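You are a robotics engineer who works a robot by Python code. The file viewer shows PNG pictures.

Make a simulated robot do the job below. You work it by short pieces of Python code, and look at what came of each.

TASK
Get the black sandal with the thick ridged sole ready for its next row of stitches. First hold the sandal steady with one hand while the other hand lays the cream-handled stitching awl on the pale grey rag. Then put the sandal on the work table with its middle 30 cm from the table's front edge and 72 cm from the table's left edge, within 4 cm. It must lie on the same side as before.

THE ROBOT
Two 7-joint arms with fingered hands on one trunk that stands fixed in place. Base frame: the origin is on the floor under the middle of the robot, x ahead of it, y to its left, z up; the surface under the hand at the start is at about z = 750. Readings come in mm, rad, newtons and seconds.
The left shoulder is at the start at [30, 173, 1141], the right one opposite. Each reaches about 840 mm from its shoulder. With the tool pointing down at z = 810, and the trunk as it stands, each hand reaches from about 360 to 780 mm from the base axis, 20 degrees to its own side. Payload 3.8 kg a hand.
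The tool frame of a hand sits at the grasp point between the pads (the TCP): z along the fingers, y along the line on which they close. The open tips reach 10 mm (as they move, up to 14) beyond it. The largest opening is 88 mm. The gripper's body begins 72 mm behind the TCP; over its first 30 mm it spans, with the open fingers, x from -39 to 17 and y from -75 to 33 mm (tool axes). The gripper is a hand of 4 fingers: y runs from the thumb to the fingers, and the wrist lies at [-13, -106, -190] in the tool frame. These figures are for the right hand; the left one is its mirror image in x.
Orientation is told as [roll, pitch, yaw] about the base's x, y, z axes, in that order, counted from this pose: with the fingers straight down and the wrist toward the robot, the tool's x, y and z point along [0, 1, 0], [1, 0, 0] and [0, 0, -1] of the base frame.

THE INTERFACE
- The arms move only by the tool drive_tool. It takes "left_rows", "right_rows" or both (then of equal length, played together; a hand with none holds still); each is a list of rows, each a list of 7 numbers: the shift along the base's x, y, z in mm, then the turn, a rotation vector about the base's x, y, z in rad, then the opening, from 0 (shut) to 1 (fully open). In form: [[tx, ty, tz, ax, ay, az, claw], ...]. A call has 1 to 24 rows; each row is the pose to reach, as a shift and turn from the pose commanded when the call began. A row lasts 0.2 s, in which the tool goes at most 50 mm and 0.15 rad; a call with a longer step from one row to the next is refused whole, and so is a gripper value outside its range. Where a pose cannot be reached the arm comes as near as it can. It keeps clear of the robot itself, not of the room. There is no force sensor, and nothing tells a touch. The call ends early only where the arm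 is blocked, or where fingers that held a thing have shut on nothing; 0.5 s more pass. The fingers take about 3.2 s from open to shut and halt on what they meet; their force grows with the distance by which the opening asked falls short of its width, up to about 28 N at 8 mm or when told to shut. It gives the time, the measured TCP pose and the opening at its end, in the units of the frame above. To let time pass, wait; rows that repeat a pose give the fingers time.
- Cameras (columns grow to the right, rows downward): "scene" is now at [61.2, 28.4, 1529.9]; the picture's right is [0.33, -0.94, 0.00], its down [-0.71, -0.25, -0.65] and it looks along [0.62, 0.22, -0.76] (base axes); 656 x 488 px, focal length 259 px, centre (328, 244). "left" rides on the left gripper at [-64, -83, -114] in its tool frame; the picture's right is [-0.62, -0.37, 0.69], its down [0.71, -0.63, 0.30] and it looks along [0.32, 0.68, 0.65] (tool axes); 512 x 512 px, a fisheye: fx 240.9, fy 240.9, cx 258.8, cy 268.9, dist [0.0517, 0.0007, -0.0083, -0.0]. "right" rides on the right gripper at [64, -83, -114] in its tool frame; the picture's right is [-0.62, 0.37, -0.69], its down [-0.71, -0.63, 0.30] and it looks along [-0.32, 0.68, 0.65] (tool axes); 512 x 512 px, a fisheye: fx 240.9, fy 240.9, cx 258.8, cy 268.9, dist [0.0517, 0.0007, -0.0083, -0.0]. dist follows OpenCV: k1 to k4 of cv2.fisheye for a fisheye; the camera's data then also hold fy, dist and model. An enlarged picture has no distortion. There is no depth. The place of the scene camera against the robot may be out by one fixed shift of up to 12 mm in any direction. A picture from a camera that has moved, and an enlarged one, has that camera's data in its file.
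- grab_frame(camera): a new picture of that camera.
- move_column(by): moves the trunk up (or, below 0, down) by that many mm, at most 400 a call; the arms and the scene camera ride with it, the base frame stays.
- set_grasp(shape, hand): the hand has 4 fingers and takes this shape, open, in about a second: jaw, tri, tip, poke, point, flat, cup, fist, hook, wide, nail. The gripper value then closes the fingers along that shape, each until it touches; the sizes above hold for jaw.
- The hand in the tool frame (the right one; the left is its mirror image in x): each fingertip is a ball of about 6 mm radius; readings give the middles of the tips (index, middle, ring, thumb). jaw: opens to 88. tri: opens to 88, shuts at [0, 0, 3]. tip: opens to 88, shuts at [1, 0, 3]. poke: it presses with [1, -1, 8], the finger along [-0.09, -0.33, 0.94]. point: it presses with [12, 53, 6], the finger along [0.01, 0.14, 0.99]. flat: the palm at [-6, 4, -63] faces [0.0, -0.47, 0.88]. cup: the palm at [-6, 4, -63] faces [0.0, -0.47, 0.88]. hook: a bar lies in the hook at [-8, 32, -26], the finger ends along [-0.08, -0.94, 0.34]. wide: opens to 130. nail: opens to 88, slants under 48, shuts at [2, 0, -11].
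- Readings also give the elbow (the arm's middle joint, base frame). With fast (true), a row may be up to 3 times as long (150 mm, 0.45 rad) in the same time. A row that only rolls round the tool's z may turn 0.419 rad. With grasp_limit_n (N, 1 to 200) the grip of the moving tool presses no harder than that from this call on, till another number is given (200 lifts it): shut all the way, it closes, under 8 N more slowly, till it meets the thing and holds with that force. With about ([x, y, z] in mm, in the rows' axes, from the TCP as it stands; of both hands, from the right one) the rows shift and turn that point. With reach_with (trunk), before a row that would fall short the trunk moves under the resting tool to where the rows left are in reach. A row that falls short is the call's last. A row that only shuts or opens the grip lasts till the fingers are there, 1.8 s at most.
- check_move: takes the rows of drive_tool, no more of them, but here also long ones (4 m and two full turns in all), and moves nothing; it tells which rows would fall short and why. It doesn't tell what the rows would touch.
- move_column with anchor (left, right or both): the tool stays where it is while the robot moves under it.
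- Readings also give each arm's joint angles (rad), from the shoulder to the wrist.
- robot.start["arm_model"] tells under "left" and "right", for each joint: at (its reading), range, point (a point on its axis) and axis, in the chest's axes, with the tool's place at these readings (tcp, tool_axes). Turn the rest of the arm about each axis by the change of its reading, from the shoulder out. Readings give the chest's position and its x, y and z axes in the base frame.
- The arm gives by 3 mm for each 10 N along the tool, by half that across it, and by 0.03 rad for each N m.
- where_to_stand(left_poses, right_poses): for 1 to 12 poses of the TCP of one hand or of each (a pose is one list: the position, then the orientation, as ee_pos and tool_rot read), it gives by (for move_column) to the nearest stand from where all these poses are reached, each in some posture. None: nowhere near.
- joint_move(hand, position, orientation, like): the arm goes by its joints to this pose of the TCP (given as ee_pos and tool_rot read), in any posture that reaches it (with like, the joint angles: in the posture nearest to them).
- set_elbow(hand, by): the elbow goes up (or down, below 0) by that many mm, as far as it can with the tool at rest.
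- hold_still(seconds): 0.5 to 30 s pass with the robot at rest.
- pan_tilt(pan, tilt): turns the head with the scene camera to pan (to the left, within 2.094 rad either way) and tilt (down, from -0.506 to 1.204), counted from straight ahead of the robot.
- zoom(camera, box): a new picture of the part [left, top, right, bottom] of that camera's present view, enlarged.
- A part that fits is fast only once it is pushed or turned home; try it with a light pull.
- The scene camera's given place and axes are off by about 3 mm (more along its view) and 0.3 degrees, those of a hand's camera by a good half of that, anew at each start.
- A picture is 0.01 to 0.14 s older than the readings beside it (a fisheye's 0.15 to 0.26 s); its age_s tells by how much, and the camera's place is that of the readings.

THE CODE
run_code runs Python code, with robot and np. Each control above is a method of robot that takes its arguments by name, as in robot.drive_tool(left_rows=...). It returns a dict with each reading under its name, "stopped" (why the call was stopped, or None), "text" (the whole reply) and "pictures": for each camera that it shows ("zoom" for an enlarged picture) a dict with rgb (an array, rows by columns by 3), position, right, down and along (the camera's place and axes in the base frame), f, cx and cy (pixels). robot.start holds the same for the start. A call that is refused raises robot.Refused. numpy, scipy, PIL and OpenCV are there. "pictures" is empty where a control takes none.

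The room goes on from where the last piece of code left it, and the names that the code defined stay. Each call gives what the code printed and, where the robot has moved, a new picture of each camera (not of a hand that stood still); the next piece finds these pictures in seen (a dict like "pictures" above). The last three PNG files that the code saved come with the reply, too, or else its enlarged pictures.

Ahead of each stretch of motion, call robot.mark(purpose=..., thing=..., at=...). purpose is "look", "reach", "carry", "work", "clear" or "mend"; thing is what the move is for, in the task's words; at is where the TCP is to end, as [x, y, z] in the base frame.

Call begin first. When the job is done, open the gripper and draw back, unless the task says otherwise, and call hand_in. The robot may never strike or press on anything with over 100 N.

Request:
begin()

```text
The code runs in /workdir/runs/start0.
time: 0.0
left_ee_pos: [419.8, 266.7, 980.8]
left_tool_rot: [0.0, 0.0, 0.0]
left_gripper_width: 87.6
left_shape: jaw
left_fingertips: [[-5.3, 48.9, 1.5], [9.3, 49.9, 2.2], [23.0, 50.5, 0.4], [0.1, -49.7, 0.6]]
left_joint angles: [0.049, 0.265, -0.276, 2.353, 0.105, -0.185, -0.518]
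left_elbow: [148.1, 291.9, 1421.6]
right_ee_pos: [580.9, -138.0, 1062.5]
right_tool_rot: [0.0, -0.001, 0.0]
right_gripper_width: 87.7
right_shape: jaw
right_fingertips: [[4.8, 49.8, 1.6], [-8.4, 49.8, 3.0], [-22.6, 50.5, 0.2], [0.0, -50.5, 1.2]]
right_joint angles: [-0.599, 0.632, -0.649, 1.714, -0.058, 0.272, 0.101]
right_elbow: [217.3, -160.3, 1406.8]
trunk travel left (down, up): [-148.0, 442.0]
chest position: [1.3, 0.5, 1140.5]
chest axes: [[1.0, -0.0002, -0.0003], [0.0002, 1.0, -0.0001], [0.0003, 0.0001, 1.0]]
head pan, tilt: [0.339, 0.859]
at 0 s; pictures: scene, right, left
```

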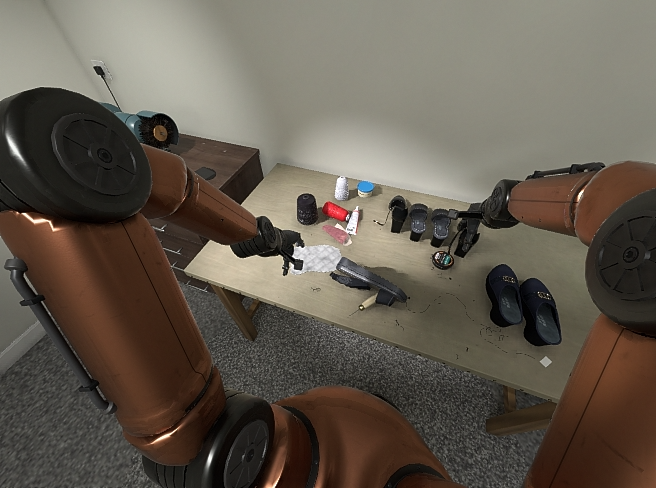

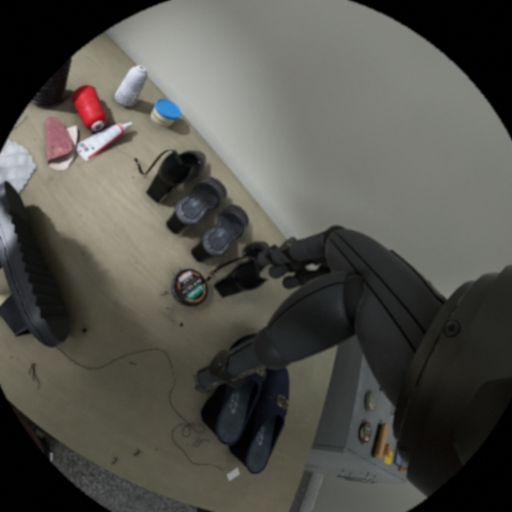

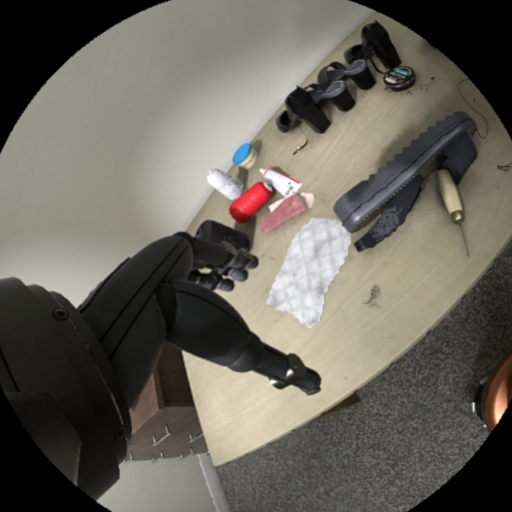

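```python
import json
from PIL import Image
print(robot.start.keys())
print(robot.start['arm_model'])
for k,p in robot.start['pictures'].items():
    print(k,{a:b for a,b in p.items() if a!='rgb'})
z1=robot.zoom(camera='scene',box=[280,220,430,332])
z2=robot.zoom(camera='left',box=[320,90,500,270])
z3=robot.zoom(camera='right',box=[0,170,180,350])
for z in (z1,z2,z3):
    p=z['pictures']['zoom'];print(p['rgb'].shape,{a:b for a,b in p.items() if a!='rgb'})
```

```text
dict_keys(['stopped', 'text', 'time', 'left_ee_pos', 'left_tool_rot', 'left_gripper_width', 'left_shape', 'left_fingertips', 'left_joint angles', 'left_elbow', 'right_ee_pos', 'right_tool_rot', 'right_gripper_width', 'right_shape', 'right_fingertips', 'right_joint angles', 'right_elbow', 'trunk travel left (down, up)', 'chest position', 'chest axes', 'head pan, tilt', 'pictures', 'arm_model'])
{'left': {'at': [0.04904, 0.26581, -0.27594, 2.35288, 0.10489, -0.18553, -0.51784], 'range': [[-2.25147, 2.25147], [-1.46608, 2.05949], [-2.56563, 2.56563], [0.03491, 2.56563], [-2.86234, 2.86234], [-2.00713, 2.00713], [-3.00197, 3.00197]], 'point': [[29.7, 119.2, -148.3], [29.7, 173.4, 0.3], [55.1, 206.5, 87.5], [146.7, 291.4, 278.8], [220.3, 296.7, 208.9], [314.1, 278.2, 30.6], [356.3, 278.2, -25.3]], 'axis': [[-0.0003, 0.3428, 0.9394], [-0.049, 0.9383, -0.3424], [-0.2622, -0.3429, -0.902], [-0.3098, 0.9152, -0.2579], [-0.4637, 0.0914, 0.8813], [-0.395, 0.869, -0.2979], [-0.602, 0.0001, 0.7985]], 'slides': [False, False, False, False, False, False, False], 'tcp': [420.1, 265.6, -159.2], 'tool_axes': [[0.0002, 1.0, 0.0001], [1.0, -0.0002, 0.0003], [0.0003, 0.0001, -1.0]]}, 'right': {'at': [-0.59812, 0.63233, -0.64891, 1.71339, -0.05707, 0.2721, 0.10105], 'range': [[-2.25147, 2.25147], [-1.46608, 2.05949], [-2.56563,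 2.56563], [0.03491, 2.56563], [-2.86234, 2.86234], [-2.00713, 2.00713], [-3.00197, 3.00197]], 'point': [[29.7, -119.3, -148.3], [29.7, -173.5, 0.3], [76.9, -170.0, 84.6], [218.0, -160.8, 264.0], [315.1, -156.8, 234.3], [475.7, -151.4, 111.2], [517.8, -151.4, 55.3]], 'axis': [[0.0003, 0.343, -0.9394], [-0.5632, 0.7763, 0.2833], [0.4882, 0.0359, 0.872], [-0.0458, 0.9988, -0.0155], [0.7934, 0.0269, -0.6082], [-0.0803, 0.9949, -0.0607], [0.602, -0.0002, -0.7985]], 'slides': [False, False, False, False, False, False, False], 'tcp': [581.6, -138.8, -78.6], 'tool_axes': [[0.0003, 1.0, 0.0], [1.0, -0.0003, 0.0003], [0.0003, 0.0, -1.0]]}}
scene {'position': array([  61.2,   28.4, 1529.9]), 'right': array([ 0.3313, -0.9435,  0.    ]), 'down': array([-0.7146, -0.2509, -0.653 ]), 'along': array([ 0.6161,  0.2163, -0.7574]), 'f': 259.0, 'cx': 328.0, 'cy': 244.0, 'age_s': 0.126}
right {'position': array([ 498.9,  -74.5, 1175.2]), 'right': array([ 0.3692, -0.6191,  0.6932]), 'down': array([-0.6295, -0.7153, -0.3036]), 'along': array([ 0.6837, -0.3243, -0.6538]), 'f': 240.9, 'cx': 258.8, 'cy': 268.9, 'fy': 240.9, 'dist': array([ 0.0517,  0.0007, -0.0083, -0.    ]), 'model': 'fisheye', 'age_s': 0.194}
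left {'position': array([ 338.4,  201.3, 1096.1]), 'right': array([-0.3687, -0.62  , -0.6926]), 'down': array([-0.6292,  0.7149, -0.3049]), 'along': array([ 0.6842,  0.3233, -0.6537]), 'f': 240.9, 'cx': 258.8, 'cy': 268.9, 'fy': 240.9, 'dist': array([ 0.0517,  0.0007, -0.0083, -0.    ]), 'model': 'fisheye', 'age_s': 0.22}
(488, 656, 3) {'position': array([  61.2,   28.4, 1529.9]), 'right': array([ 0.3313, -0.9435,  0.    ]), 'down': array([-0.7146, -0.2509, -0.653 ]), 'along': array([ 0.6161,  0.2163, -0.7574]), 'f': 1128.6, 'cx': 210.4, 'cy': 104.6, 'age_s': 0.126}
(512, 512, 3) {'position': array([ 338.4,  201.3, 1096.1]), 'right': array([-0.3687, -0.62  , -0.6926]), 'down': array([-0.6292,  0.7149, -0.3049]), 'along': array([ 0.6842,  0.3233, -0.6537]), 'f': 238.0, 'cx': 1.4, 'cy': 510.2, 'age_s': 0.22}
(512, 512, 3) {'position': array([ 498.9,  -74.5, 1175.2]), 'right': array([ 0.3692, -0.6191,  0.6932]), 'down': array([-0.6295, -0.7153, -0.3036]), 'along': array([ 0.6837, -0.3243, -0.6538]), 'f': 345.4, 'cx': 628.4, 'cy': 280.5, 'age_s': 0.194}
at 0 s; pictures: 002_zoom.png, 003_zoom.png, 004_zoom.png
```

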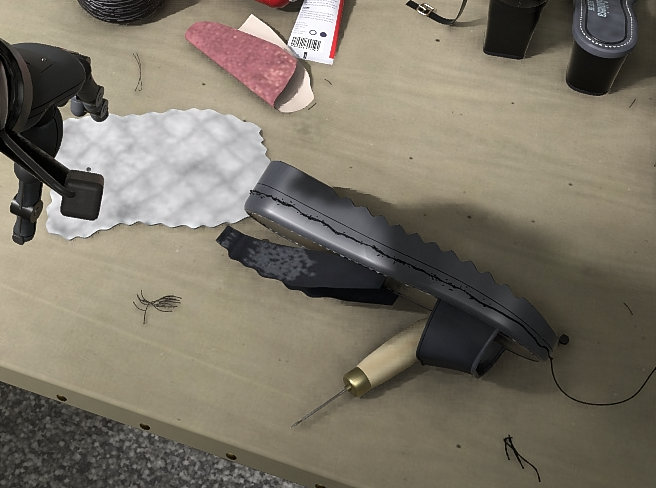

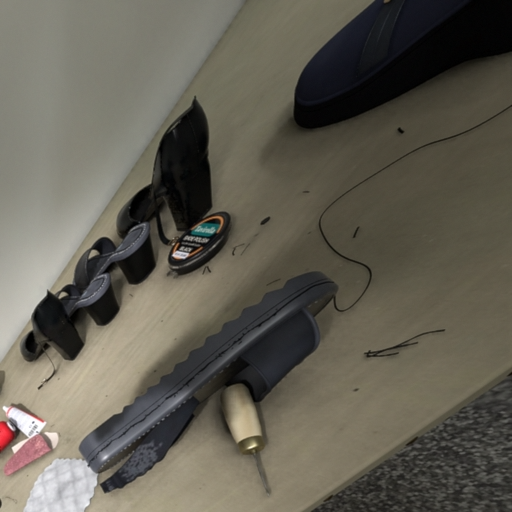

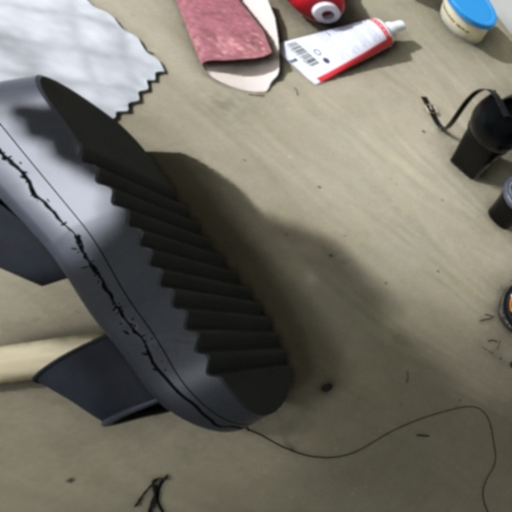

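```python
import cv2
from scipy.spatial.transform import Rotation as Rot
S0=robot.start['pictures']
def ray(p,u,v):
    x=(u-p['cx'])/p['f']; y=(v-p['cy'])/p.get('fy',p['f'])
    if p.get('model')=='fisheye':
        td=np.hypot(x,y); k=p['dist']; t=td
        for i in range(30):
            t=t-(t*(1+k[0]*t**2+k[1]*t**4+k[2]*t**6+k[3]*t**8)-td)/(1+3*k[0]*t**2+5*k[1]*t**4+7*k[2]*t**6+9*k[3]*t**8)
        s=np.sin(t)/max(td,1e-9); d=np.array([x*s,y*s,np.cos(t)])
    else: d=np.array([x,y,1.0])
    w=d[0]*np.array(p['right'])+d[1]*np.array(p['down'])+d[2]*np.array(p['along'])
    return np.array(p['position'],float),w/np.linalg.norm(w)
def onz(p,u,v,z=750):
    o,d=ray(p,u,v); return o+d*(z-o[2])/d[2]
def proj(p,P):
    P=np.asarray(P,float)-np.array(p['position'])
    x=P@np.array(p['right']);y=P@np.array(p['down']);z=P@np.array(p['along'])
    if p.get('model')=='fisheye':
        r=np.hypot(x,y);t=np.arctan2(r,z);k=p['dist']
        td=t*(1+k[0]*t**2+k[1]*t**4+k[2]*t**6+k[3]*t**8)
        s=td/np.maximum(r,1e-9)
        return np.stack([p['cx']+p['f']*x*s,p['cy']+p['fy']*y*s],-1)
    return np.stack([p['cx']+p['f']*x/z,p['cy']+p['f']*y/z],-1)
def tri(*obs):
    A=np.zeros((3,3));b=np.zeros(3);rs=[]
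    for p,u,v in obs:
        o,d=ray(p,u,v);M=np.eye(3)-np.outer(d,d);A+=M;b+=M@o;rs.append((o,M))
    X=np.linalg.solve(A,b)
    return X.round(1),[round(float(np.linalg.norm(M@(X-o))),1) for o,M in rs]
def ortho(p,x0,x1,y0,y1,z=750,s=1.0,grid=50):
    ys=np.arange(y1,y0,-1/s);xs=np.arange(x1,x0,-1/s)
    Y,X=np.meshgrid(ys,xs)
    uv=proj(p,np.stack([X,Y,np.full_like(X,z)],-1)).astype(np.float32)
    im=cv2.remap(np.ascontiguousarray(p['rgb']),uv[...,0],uv[...,1],cv2.INTER_CUBIC)
    if grid:
        ov=im.copy()
        for x in range(int(np.ceil(x0/grid))*grid,int(x1),grid):
            r=int((x1-x)*s);cv2.line(ov,(0,r),(im.shape[1],r),(0,255,255),1)
        for y in range(int(np.ceil(y0/grid))*grid,int(y1),grid):
            c=int((y1-y)*s);cv2.line(ov,(c,0),(c,im.shape[0]),(0,255,255),1)
        im=cv2.addWeighted(ov,0.25,im,0.75,0)
        for x in range(int(np.ceil(x0/grid))*grid,int(x1),grid):
            cv2.putText(im,str(x),(2,int((x1-x)*s)-2),0,0.4,(255,255,0),1)
        for y in range(int(np.ceil(y0/grid))*grid,int(y1),grid):
            cv2.putText(im,str(y),(int((y1-y)*s)+2,12),0,0.4,(255,255,0),1)
    return im
def save(im,name,scale=1,gamma=1):
    im=np.asarray(im)
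    if gamma!=1: im=(255*(im/255.)**gamma).astype(np.uint8)
    if scale!=1: im=cv2.resize(im,None,fx=scale,fy=scale,interpolation=cv2.INTER_CUBIC)
    Image.fromarray(im).save(name)
def Z(cam,box): return robot.zoom(camera=cam,box=box)['pictures']['zoom']
Zs=z1['pictures']['zoom'];Zl=z2['pictures']['zoom'];Zr=z3['pictures']['zoom']
save(ortho(S0['scene'],250,1150,-700,800,s=0.8,grid=100),'o_scene.png')
save(ortho(S0['left'],250,1150,-700,800,s=0.8,grid=100),'o_left.png')
save(ortho(S0['right'],250,1150,-700,800,s=0.8,grid=100),'o_right.png')
```

```text
at 0 s; pictures: o_scene.png, o_left.png, o_right.png
```

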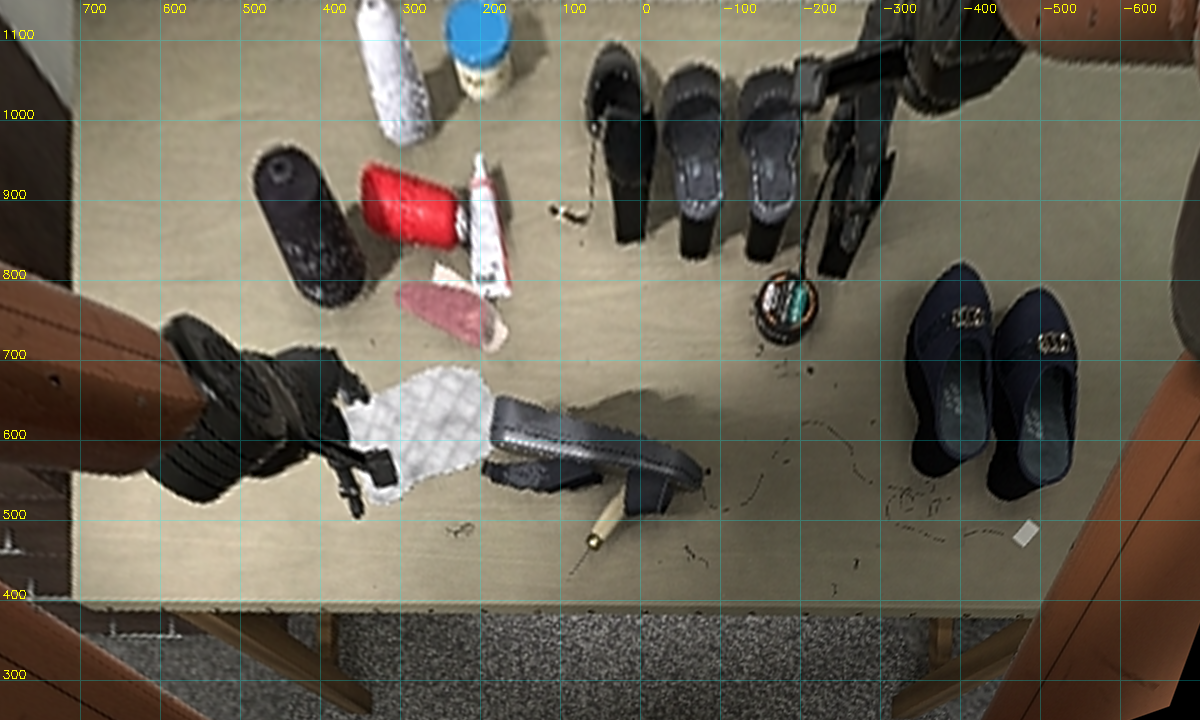

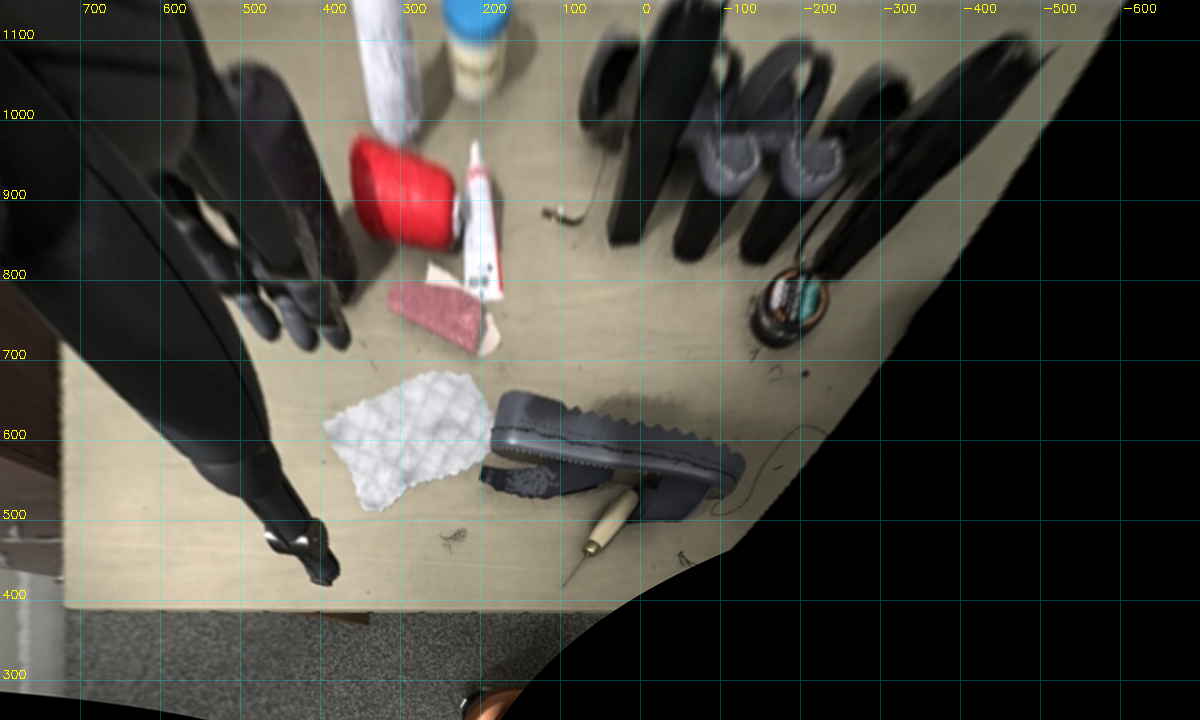

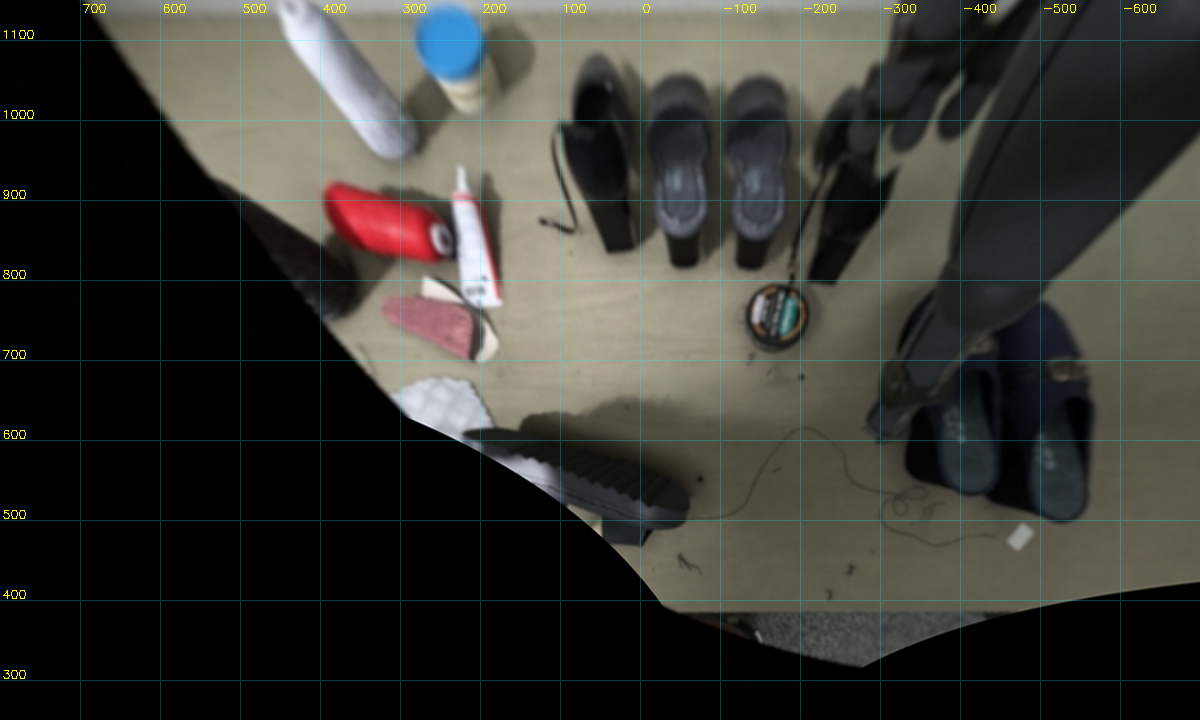

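```python
A=Z('scene',[322,250,412,317]);B=Z('left',[400,130,490,260]);C=Z('right',[0,250,100,350])
for n,p in zip('ABC',(A,B,C)):
    print(p['rgb'].shape,p['f'],p['cx'],p['cy']); save(p['rgb'],n+'.png',2,0.6)
```

```text
(488, 656, 3) 1886.6 43.9 -43.7
(512, 512, 3) 562.1 -365.9 531.1
(512, 512, 3) 508.3 895.4 146.3
at 0 s; pictures: A.png, B.png, C.png
```

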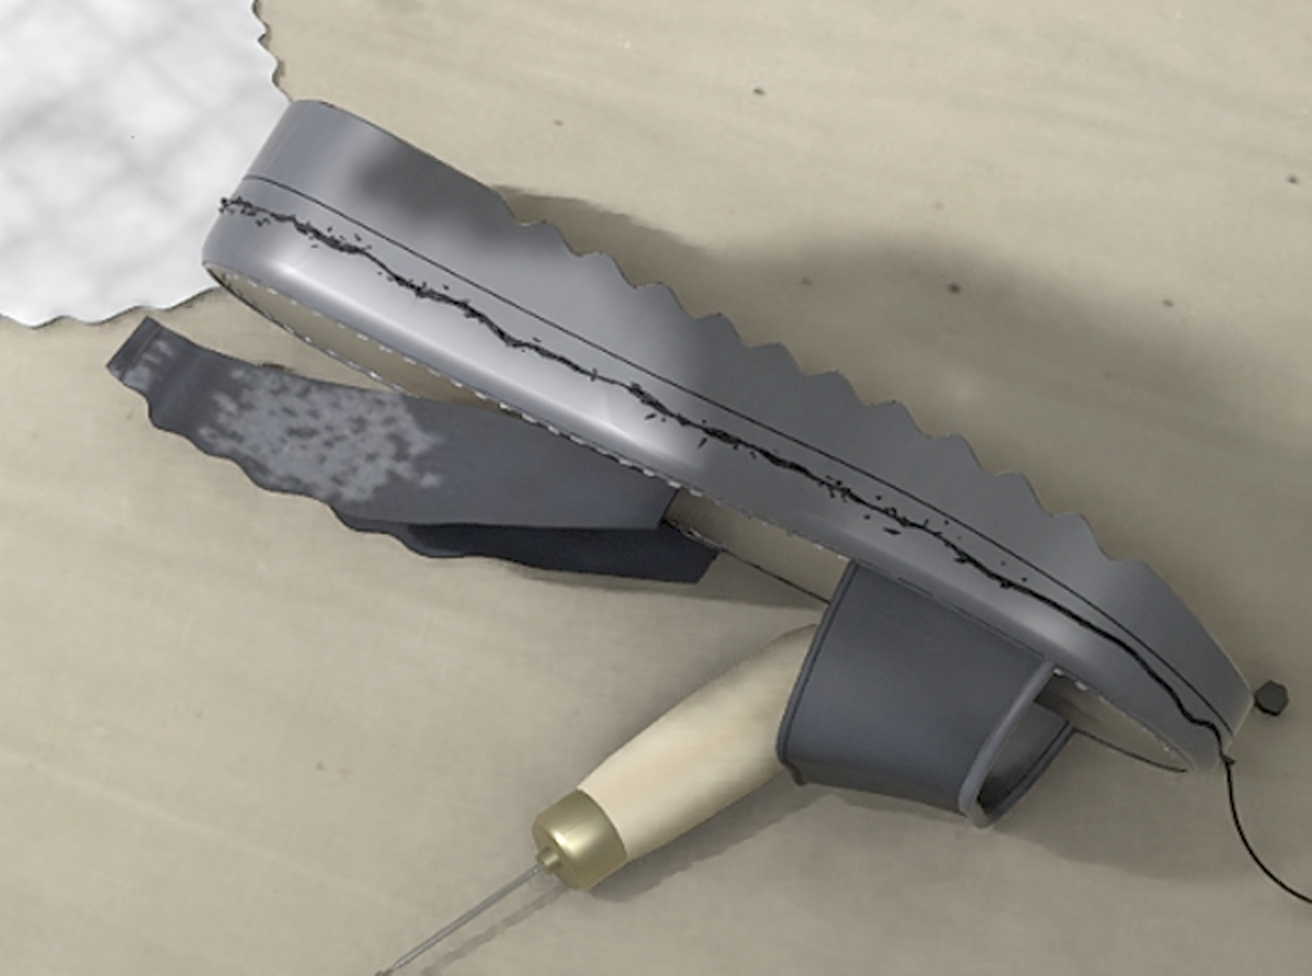

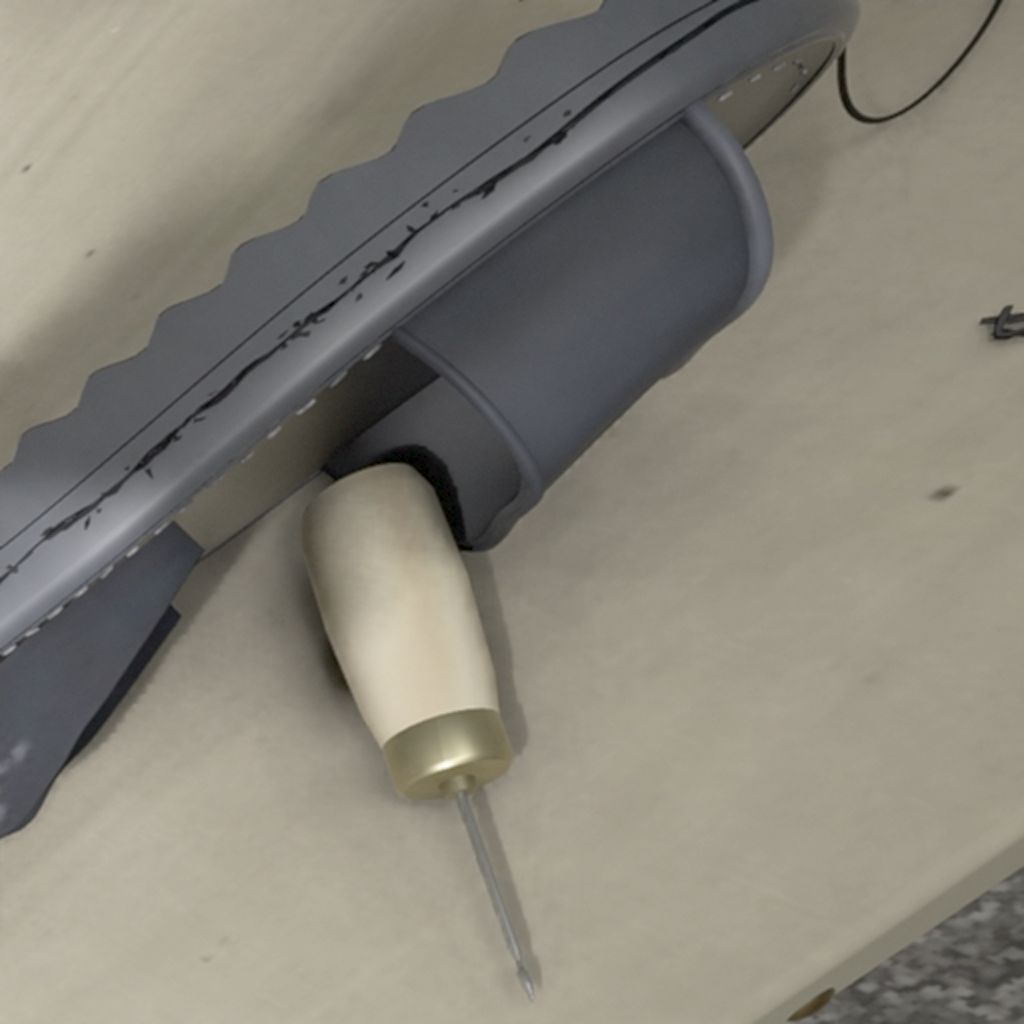

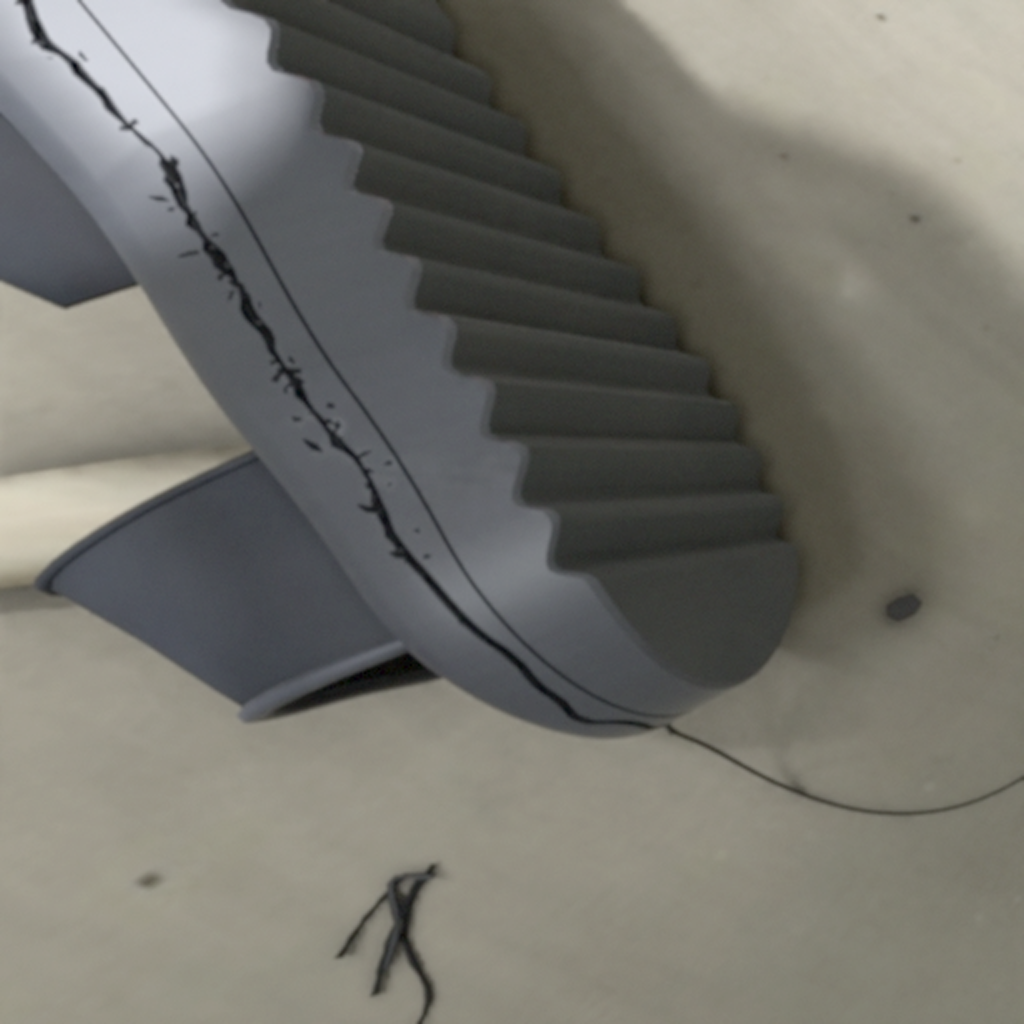

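```python
D=Z('left',[328,160,428,260]);E=Z('left',[395,100,485,190]);F=Z('right',[0,175,90,265])
for n,p in zip('DEF',(D,E,F)):
    print(p['rgb'].shape,p['f'],p['cx'],p['cy']); save(p['rgb'],n+'.png',2,0.6)
```

```text
(512, 512, 3) 870.5 -256.4 519.4
(512, 512, 3) 513.5 -331.1 666.3
(512, 512, 3) 519.4 936.0 430.5
at 0 s; pictures: D.png, E.png, F.png
```

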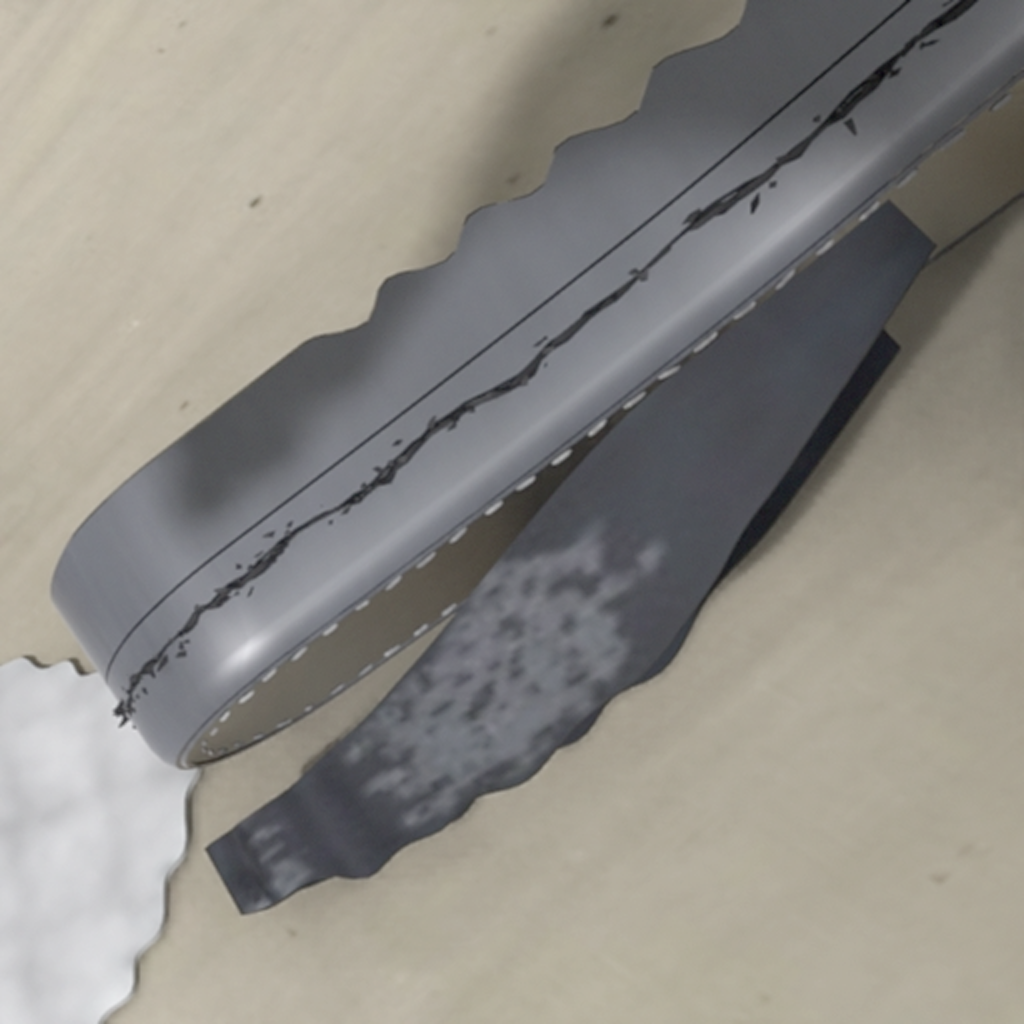

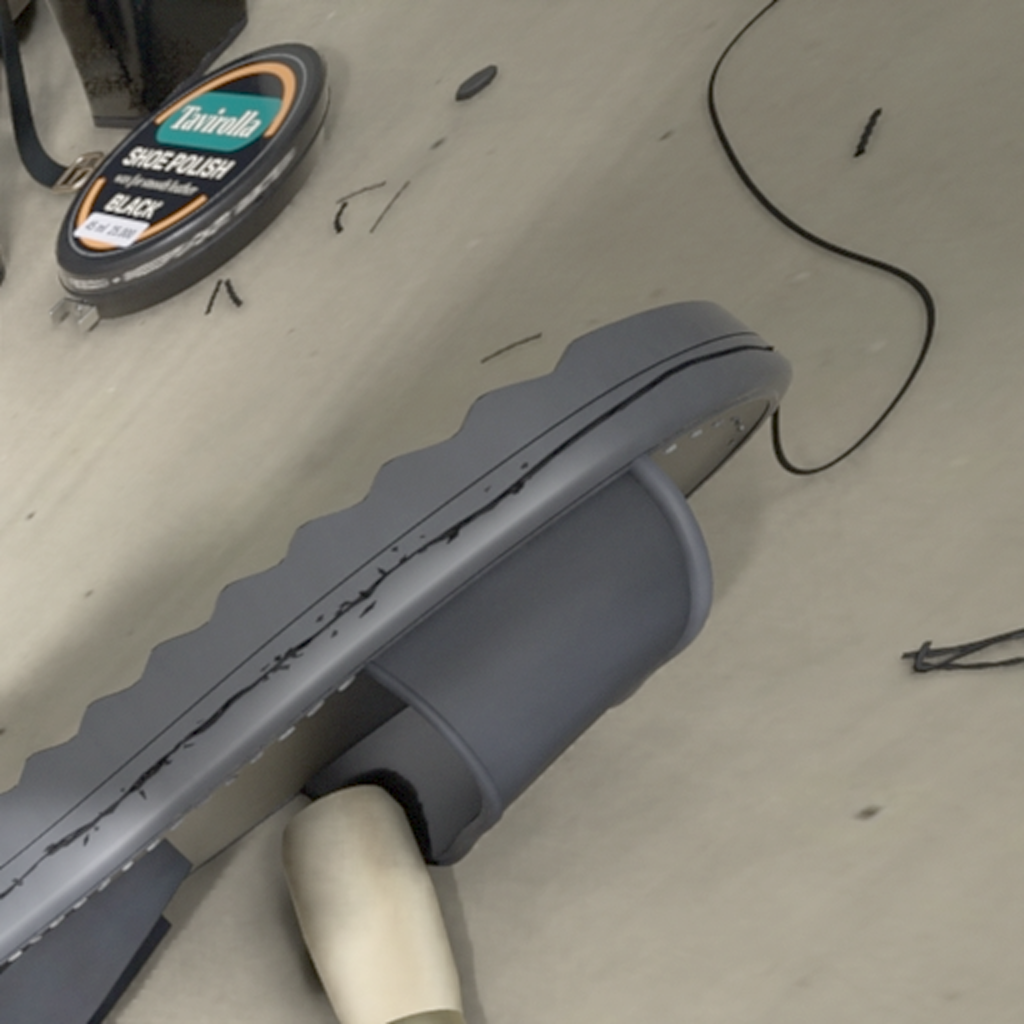

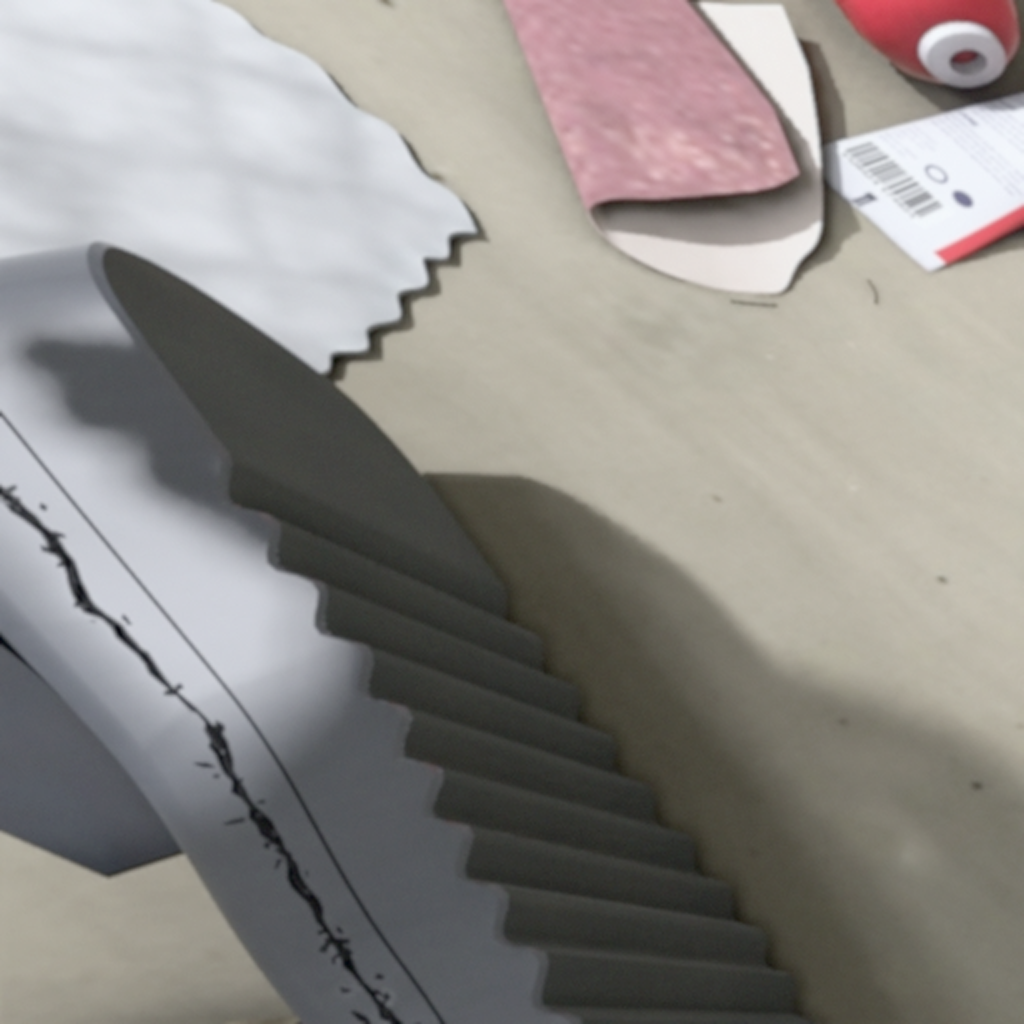

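```python
np.set_printoptions(suppress=True,precision=3,linewidth=160)
def h(p,u,v): return (p,u/2,v/2)
for n,pts in dict(A=[(955,288),(806,282),(1168,302),(759,91),(558,123),(1293,180),(1272,698),(321,767)],B=[(27,167),(90,253),(943,493),(207,958),(531,998)],C=[(915,218),(783,156),(882,17),(903,607),(149,880),(339,956)],D=[(255,203),(610,20),(514,179),(185,405),(939,879)],E=[(30,516),(89,594),(868,812),(477,83),(903,656)],F=[(977,786),(843,721),(942,579),(717,498)]).items():
    p=globals()[n]
    for u,v in pts: print(n,u,v,onz(*h(p,u,v)).round(1))
print('stitch x',tri(h(D,638,274),h(C,128,125),h(F,173,689)),tri(h(A,595,375),h(D,638,274),h(C,128,125)))
print('stitch2',tri(h(B,395,269),h(C,312,445)),tri(h(A,892,531),h(B,395,269),h(C,312,445)))
print('stitch3',tri(h(B,568,113),h(C,427,556)),tri(h(A,1024,578),h(B,568,113),h(C,427,556)))
print('stitch4',tri(h(D,397,442),h(F,44,507)),tri(h(A,419,281),h(D,397,442),h(F,44,507)))
print('heelstrap corner',tri(h(D,935,245),h(C,66,306)),tri(h(A,660,526),h(D,935,245),h(C,66,306)))
print('toe thread',tri(h(E,772,348),h(C,655,725)))
```

```text
A 955 288 [650.3   4.2 750. ]
A 806 282 [639.7  39.9 750. ]
A 1168 302 [663.7 -47.  750. ]
A 759 91 [695.6  64.6 750. ]
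A 558 123 [667.9 111.6 750. ]
A 1293 180 [712.6 -71.4 750. ]
A 1272 698 [560.  -86.9 750. ]
A 321 767 [470.2 115.6 750. ]
B 27 167 [707.3 -60.5 750. ]
B 90 253 [657.7 -35.9 750. ]
B 943 493 [440.9 -16.2 750. ]
B 207 958 [463.4 126.3 750. ]
B 531 998 [413.3 100.  750. ]
C 915 218 [641.4  16.  750. ]
C 783 156 [630.5  51.6 750. ]
C 882 17 [686.1  76.5 750. ]
C 903 607 [551.3 -76.  750. ]
C 149 880 [438.6 -17.3 750. ]
C 339 956 [440.2 -53.  750. ]
D 255 203 [689.1  76.4 750. ]
D 610 20 [644.2  15.5 750. ]
D 514 179 [633.6  51.2 750. ]
D 185 405 [661.4 123.1 750. ]
D 939 879 [463.4 126.7 750. ]
E 30 516 [707.3 -60.  750. ]
E 89 594 [657.3 -35.7 750. ]
E 868 812 [441.  -16.4 750. ]
E 477 83 [ 681.1 -205.2  750. ]
E 903 656 [461.6 -49.4 750. ]
F 977 786 [641.1  15.7 750. ]
F 843 721 [630.7  51.6 750. ]
F 942 579 [685.8  76.8 750. ]
F 717 498 [657.9 123.5 750. ]
stitch x (array([536.7,  89.1, 823.8]), [1.4, 0.8, 0.6]) (array([538.4,  84.8, 826.4]), [8.0, 5.6, 3.5])
stitch2 (array([510. ,  18.5, 838.6]), [0.9, 0.9]) (array([511.7,  14.4, 840.2]), [7.4, 4.6, 4.0])
stitch3 (array([504.6,  -9.9, 842.9]), [0.8, 0.8]) (array([506.4, -13.9, 844.5]), [7.3, 4.3, 4.0])
stitch4 (array([549.2, 127.1, 823. ]), [1.1, 1.1]) (array([550.3, 124.8, 825.6]), [4.8, 3.6, 2.3])
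heelstrap corner (array([509.2,  67.1, 814.4]), [0.9, 0.9]) (array([511. ,  62.5, 817. ]), [8.3, 5.6, 3.7])
toe thread (array([500.8, -59.2, 814.9]), [1.3, 1.3])
at 0 s; pictures: none, as the robot has not moved
```

```python
SOFF=np.array([-7.5,11.5,0])
def fix(p):
    q=dict(p);q['position']=np.array(p['position'])+SOFF;return q
Ac=fix(A);Zsc=fix(Zs);Sc=fix(S0['scene'])
print('chk',tri(h(Ac,595,375),h(D,638,274),h(C,128,125)),tri(h(Ac,1024,578),h(B,568,113),h(C,427,556)))
# ridge peaks top
pa=[(1140,562),(1080,516),(1021,474),(960,436),(900,402),(840,372),(782,344),(721,314),(664,285)]
pc=[(592,575),(553,510),(524,445),(492,380),(453,318),(419,259),(391,202),(360,145),(322,86)]
pe=[(571,342),(478,397),(385,464),(302,526),(226,586),(155,648),(91,705),(30,757),None]
for a,c,e in zip(pa,pc,pe):
    o=[h(Ac,*a),h(C,*c)]+([h(E,*e)] if e else [])
    print('peak',tri(*o))
for c in [(795,543),(780,497),(760,450),(736,403),(707,360),(677,316),(640,268),(603,222),(562,175)]:
    print('bottom',onz(*h(C,*c),751).round(1))
print('strap top rear root',tri(h(Ac,853,563),h(B,392,333),h(C,255,455)))
print('strap top front root',tri(h(Ac,1052,661),h(B,692,108),h(C,405,647)))
print('strap apex rear',tri(h(Ac,780,750),h(B,538,490),h(C,38,585)))
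print('strap apex front',tri(h(Ac,965,810),h(B,755,295),h(C,243,716)))
print('strap low root',onz(*h(B,325,468),753),onz(*h(Ac,828,603),753),'low out',onz(*h(B,470,547),755))
print('heel strap tip',tri(h(Ac,148,318),h(D,207,850)),tri(h(Ac,107,366),h(D,243,913)))
print('heel ins',tri(h(Ac,204,263),h(D,183,765)),'heel bottom',tri(h(Ac,295,101),h(D,52,590)))
print('awl tip',tri((Zsc,292,427),h(B,531,998)))
print('needle root',tri(h(Ac,541,866),h(B,462,793)))
print('ferrule rear mid',tri(h(Ac,603,826),h(B,441,730)))
for z in (760,765,770): print('butt',z,onz(*h(B,362,497),z), onz(*h(B,390,600),z), onz(*h(Ac,715,740),z))
for u,v in [(240,500),(175,520),(50,625),(300,410),(392,335)]:
    print('insole top edge',[onz(*h(B,u,v),z).round(1) for z in (820,830)])
G=Z('scene',[170,150,330,300]);H=Z('left',[255,205,365,335]);I=Z('left',[170,340,310,480])
save(ortho(fix(G),350,1150,200,800,s=1.0,grid=50),'g.png')
save(ortho(H,480,720,150,420,s=3.0,grid=20),'h.png')
save(ortho(Zsc,380,680,-120,260,s=3.0,grid=20,z=765),'i.png',1,0.7)
```

```text
chk (array([536.9,  89.3, 823.9]), [0.1, 1.1, 1.1]) (array([504.5,  -9.6, 842.9]), [0.6, 0.7, 0.9])
peak (array([514.6, -30.7, 846.9]), [0.9, 0.2, 1.1])
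peak (array([519.6, -16.9, 849.8]), [1.0, 0.0, 1.0])
peak (array([526. ,  -3.4, 848.9]), [0.6, 0.2, 0.7])
peak (array([531.8,  10.3, 847.8]), [0.6, 0.1, 0.5])
peak (array([536.9,  24.2, 846.6]), [0.5, 0.0, 0.5])
peak (array([542.4,  38. , 843.2]), [0.3, 0.2, 0.5])
peak (array([548.3,  51.5, 839. ]), [0.2, 0.2, 0.4])
peak (array([554. ,  65.6, 835.6]), [0.6, 0.7, 0.5])
peak (array([559. ,  79.8, 832.7]), [0.5, 0.5])
bottom [549.2 -42.6 751. ]
bottom [556.3 -30.  751. ]
bottom [562.9 -16.3 751. ]
bottom [569.  -2. 751.]
bottom [573.5  12.1 751. ]
bottom [578.   26.3 751. ]
bottom [582.2  42.2 751. ]
bottom [585.9  57.4 751. ]
bottom [589.3  73.1 751. ]
strap top rear root (array([504.9,  24.7, 829.6]), [0.6, 1.4, 1.4])
strap top front root (array([492.1, -19.2, 834.1]), [0.7, 1.1, 1.6])
strap apex rear (array([473.4,  29.9, 800. ]), [0.4, 0.9, 0.5])
strap apex front (array([471. ,  -9.7, 804.1]), [1.1, 1.5, 0.5])
strap low root [539.459  10.075 753.   ] [541.289  26.878 753.   ] low out [495.683  19.891 755.   ]
heel strap tip (array([546.7, 197.6, 781. ]), [0.1, 0.1]) (array([530. , 202.2, 782. ]), [0.3, 0.3])
heel ins (array([560.9, 188.5, 788.1]), [0.5, 0.5]) heel bottom (array([601.3, 178.9, 807. ]), [0.1, 0.1])
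awl tip (array([411.4, 102.2, 756.5]), [0.6, 0.6])
needle root (array([450.7,  72.7, 760.9]), [0.7, 0.7])
ferrule rear mid (array([464.4,  62.2, 761. ]), [0.5, 0.5])
butt 760 [522.096  18.305 760.   ] [496.87   38.882 760.   ] [493.512  43.703 760.   ]
butt 765 [519.363  21.027 765.   ] [494.513  41.298 765.   ] [490.655  43.678 765.   ]
butt 770 [516.631  23.75  770.   ] [492.155  43.715 770.   ] [487.799  43.654 770.   ]
insole top edge [array([509.1,  58.2, 820. ]), array([502.9,  63.4, 830. ])]
insole top edge [array([517.3,  66.1, 820. ]), array([510.8,  71. , 830. ])]
insole top edge [array([521. ,  96.5, 820. ]), array([514.4, 100.3, 830. ])]
insole top edge [array([514.8,  37.4, 820. ]), array([508.4,  43.3, 830. ])]
insole top edge [array([512.1,  18.9, 820. ]), array([505.8,  25.5, 830. ])]
at 0 s; pictures: g.png, h.png, i.png
```

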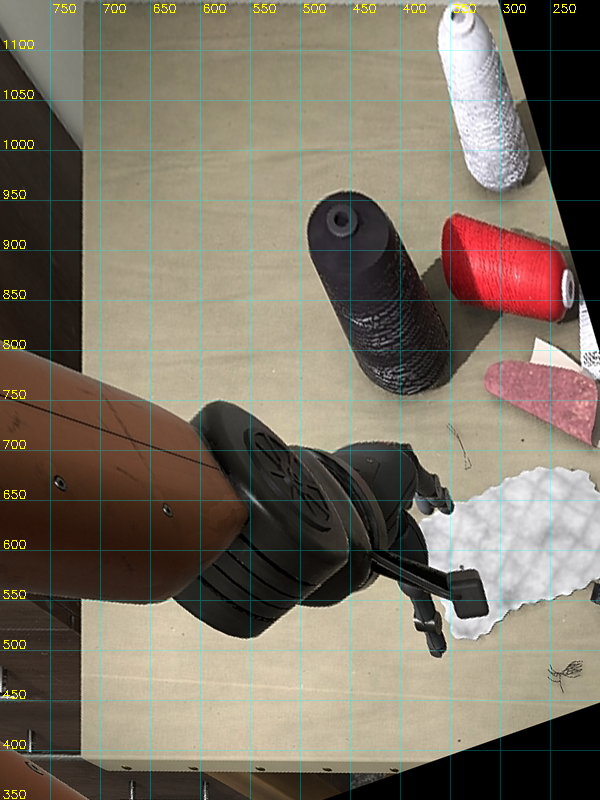

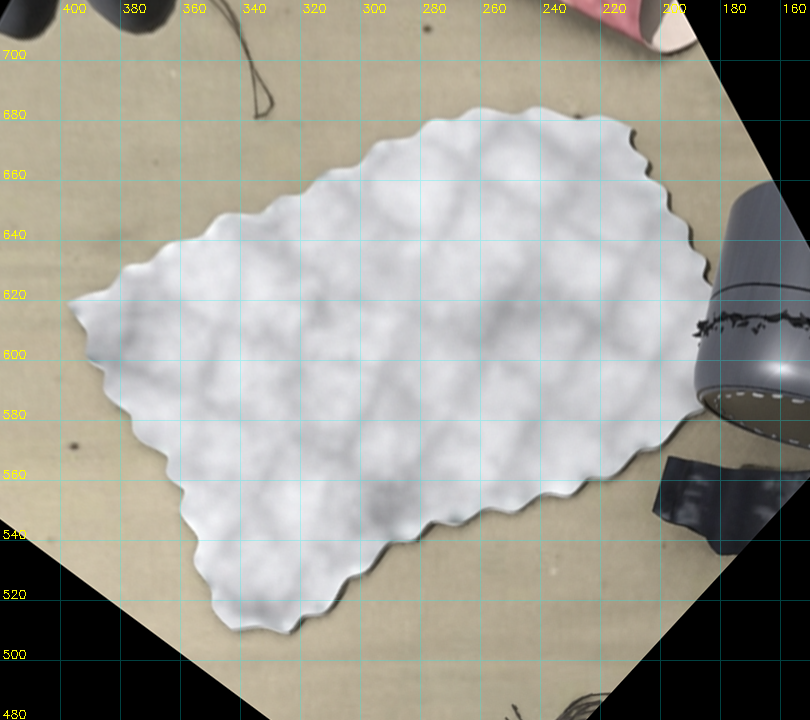

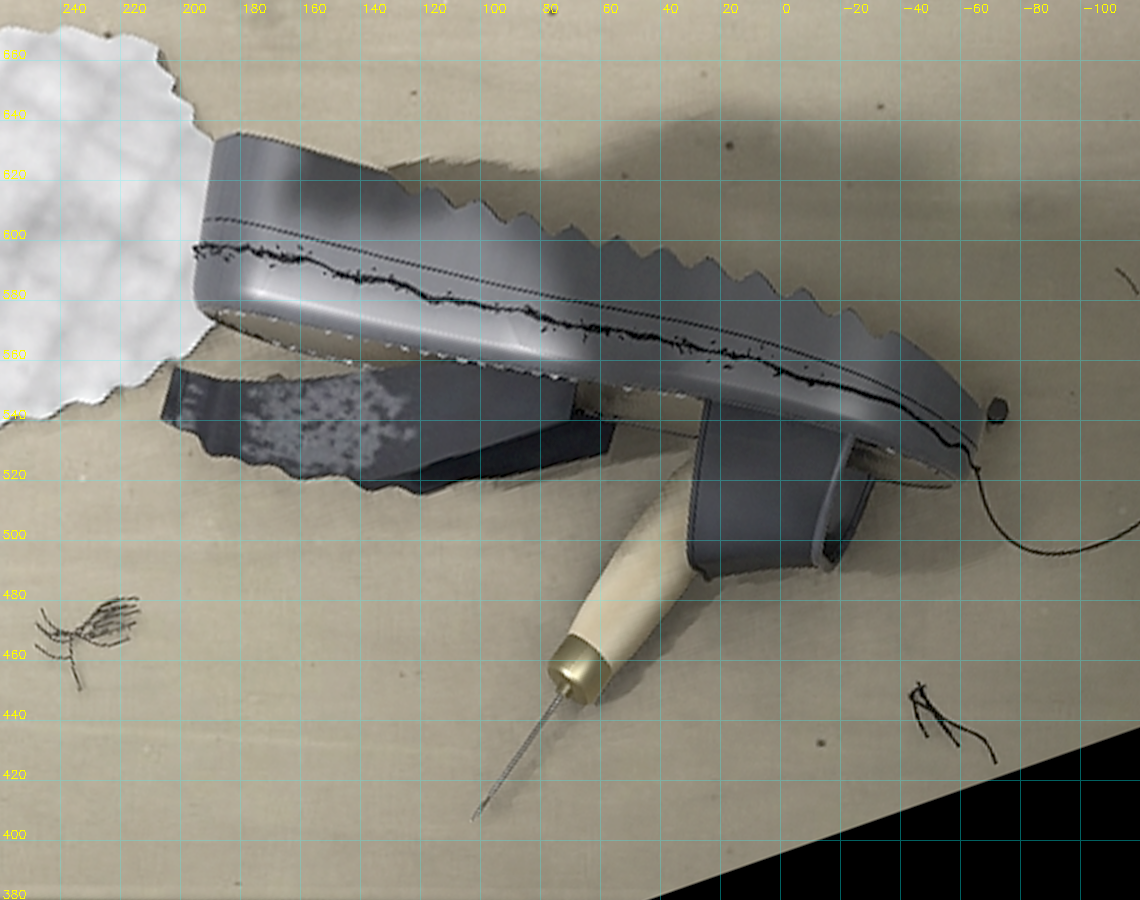

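```python
HL=fix(Z('scene',[220,205,320,280]));HR=fix(Z('scene',[430,175,540,257]))
save(HL['rgb'],'HL.png',2,0.5);save(HR['rgb'],'HR.png',2,0.5)
save(np.hstack([S0['left']['rgb'],S0['right']['rgb']]),'hands.png',1.6,0.5)
```

```text
at 0 s; pictures: HL.png, HR.png, hands.png
```

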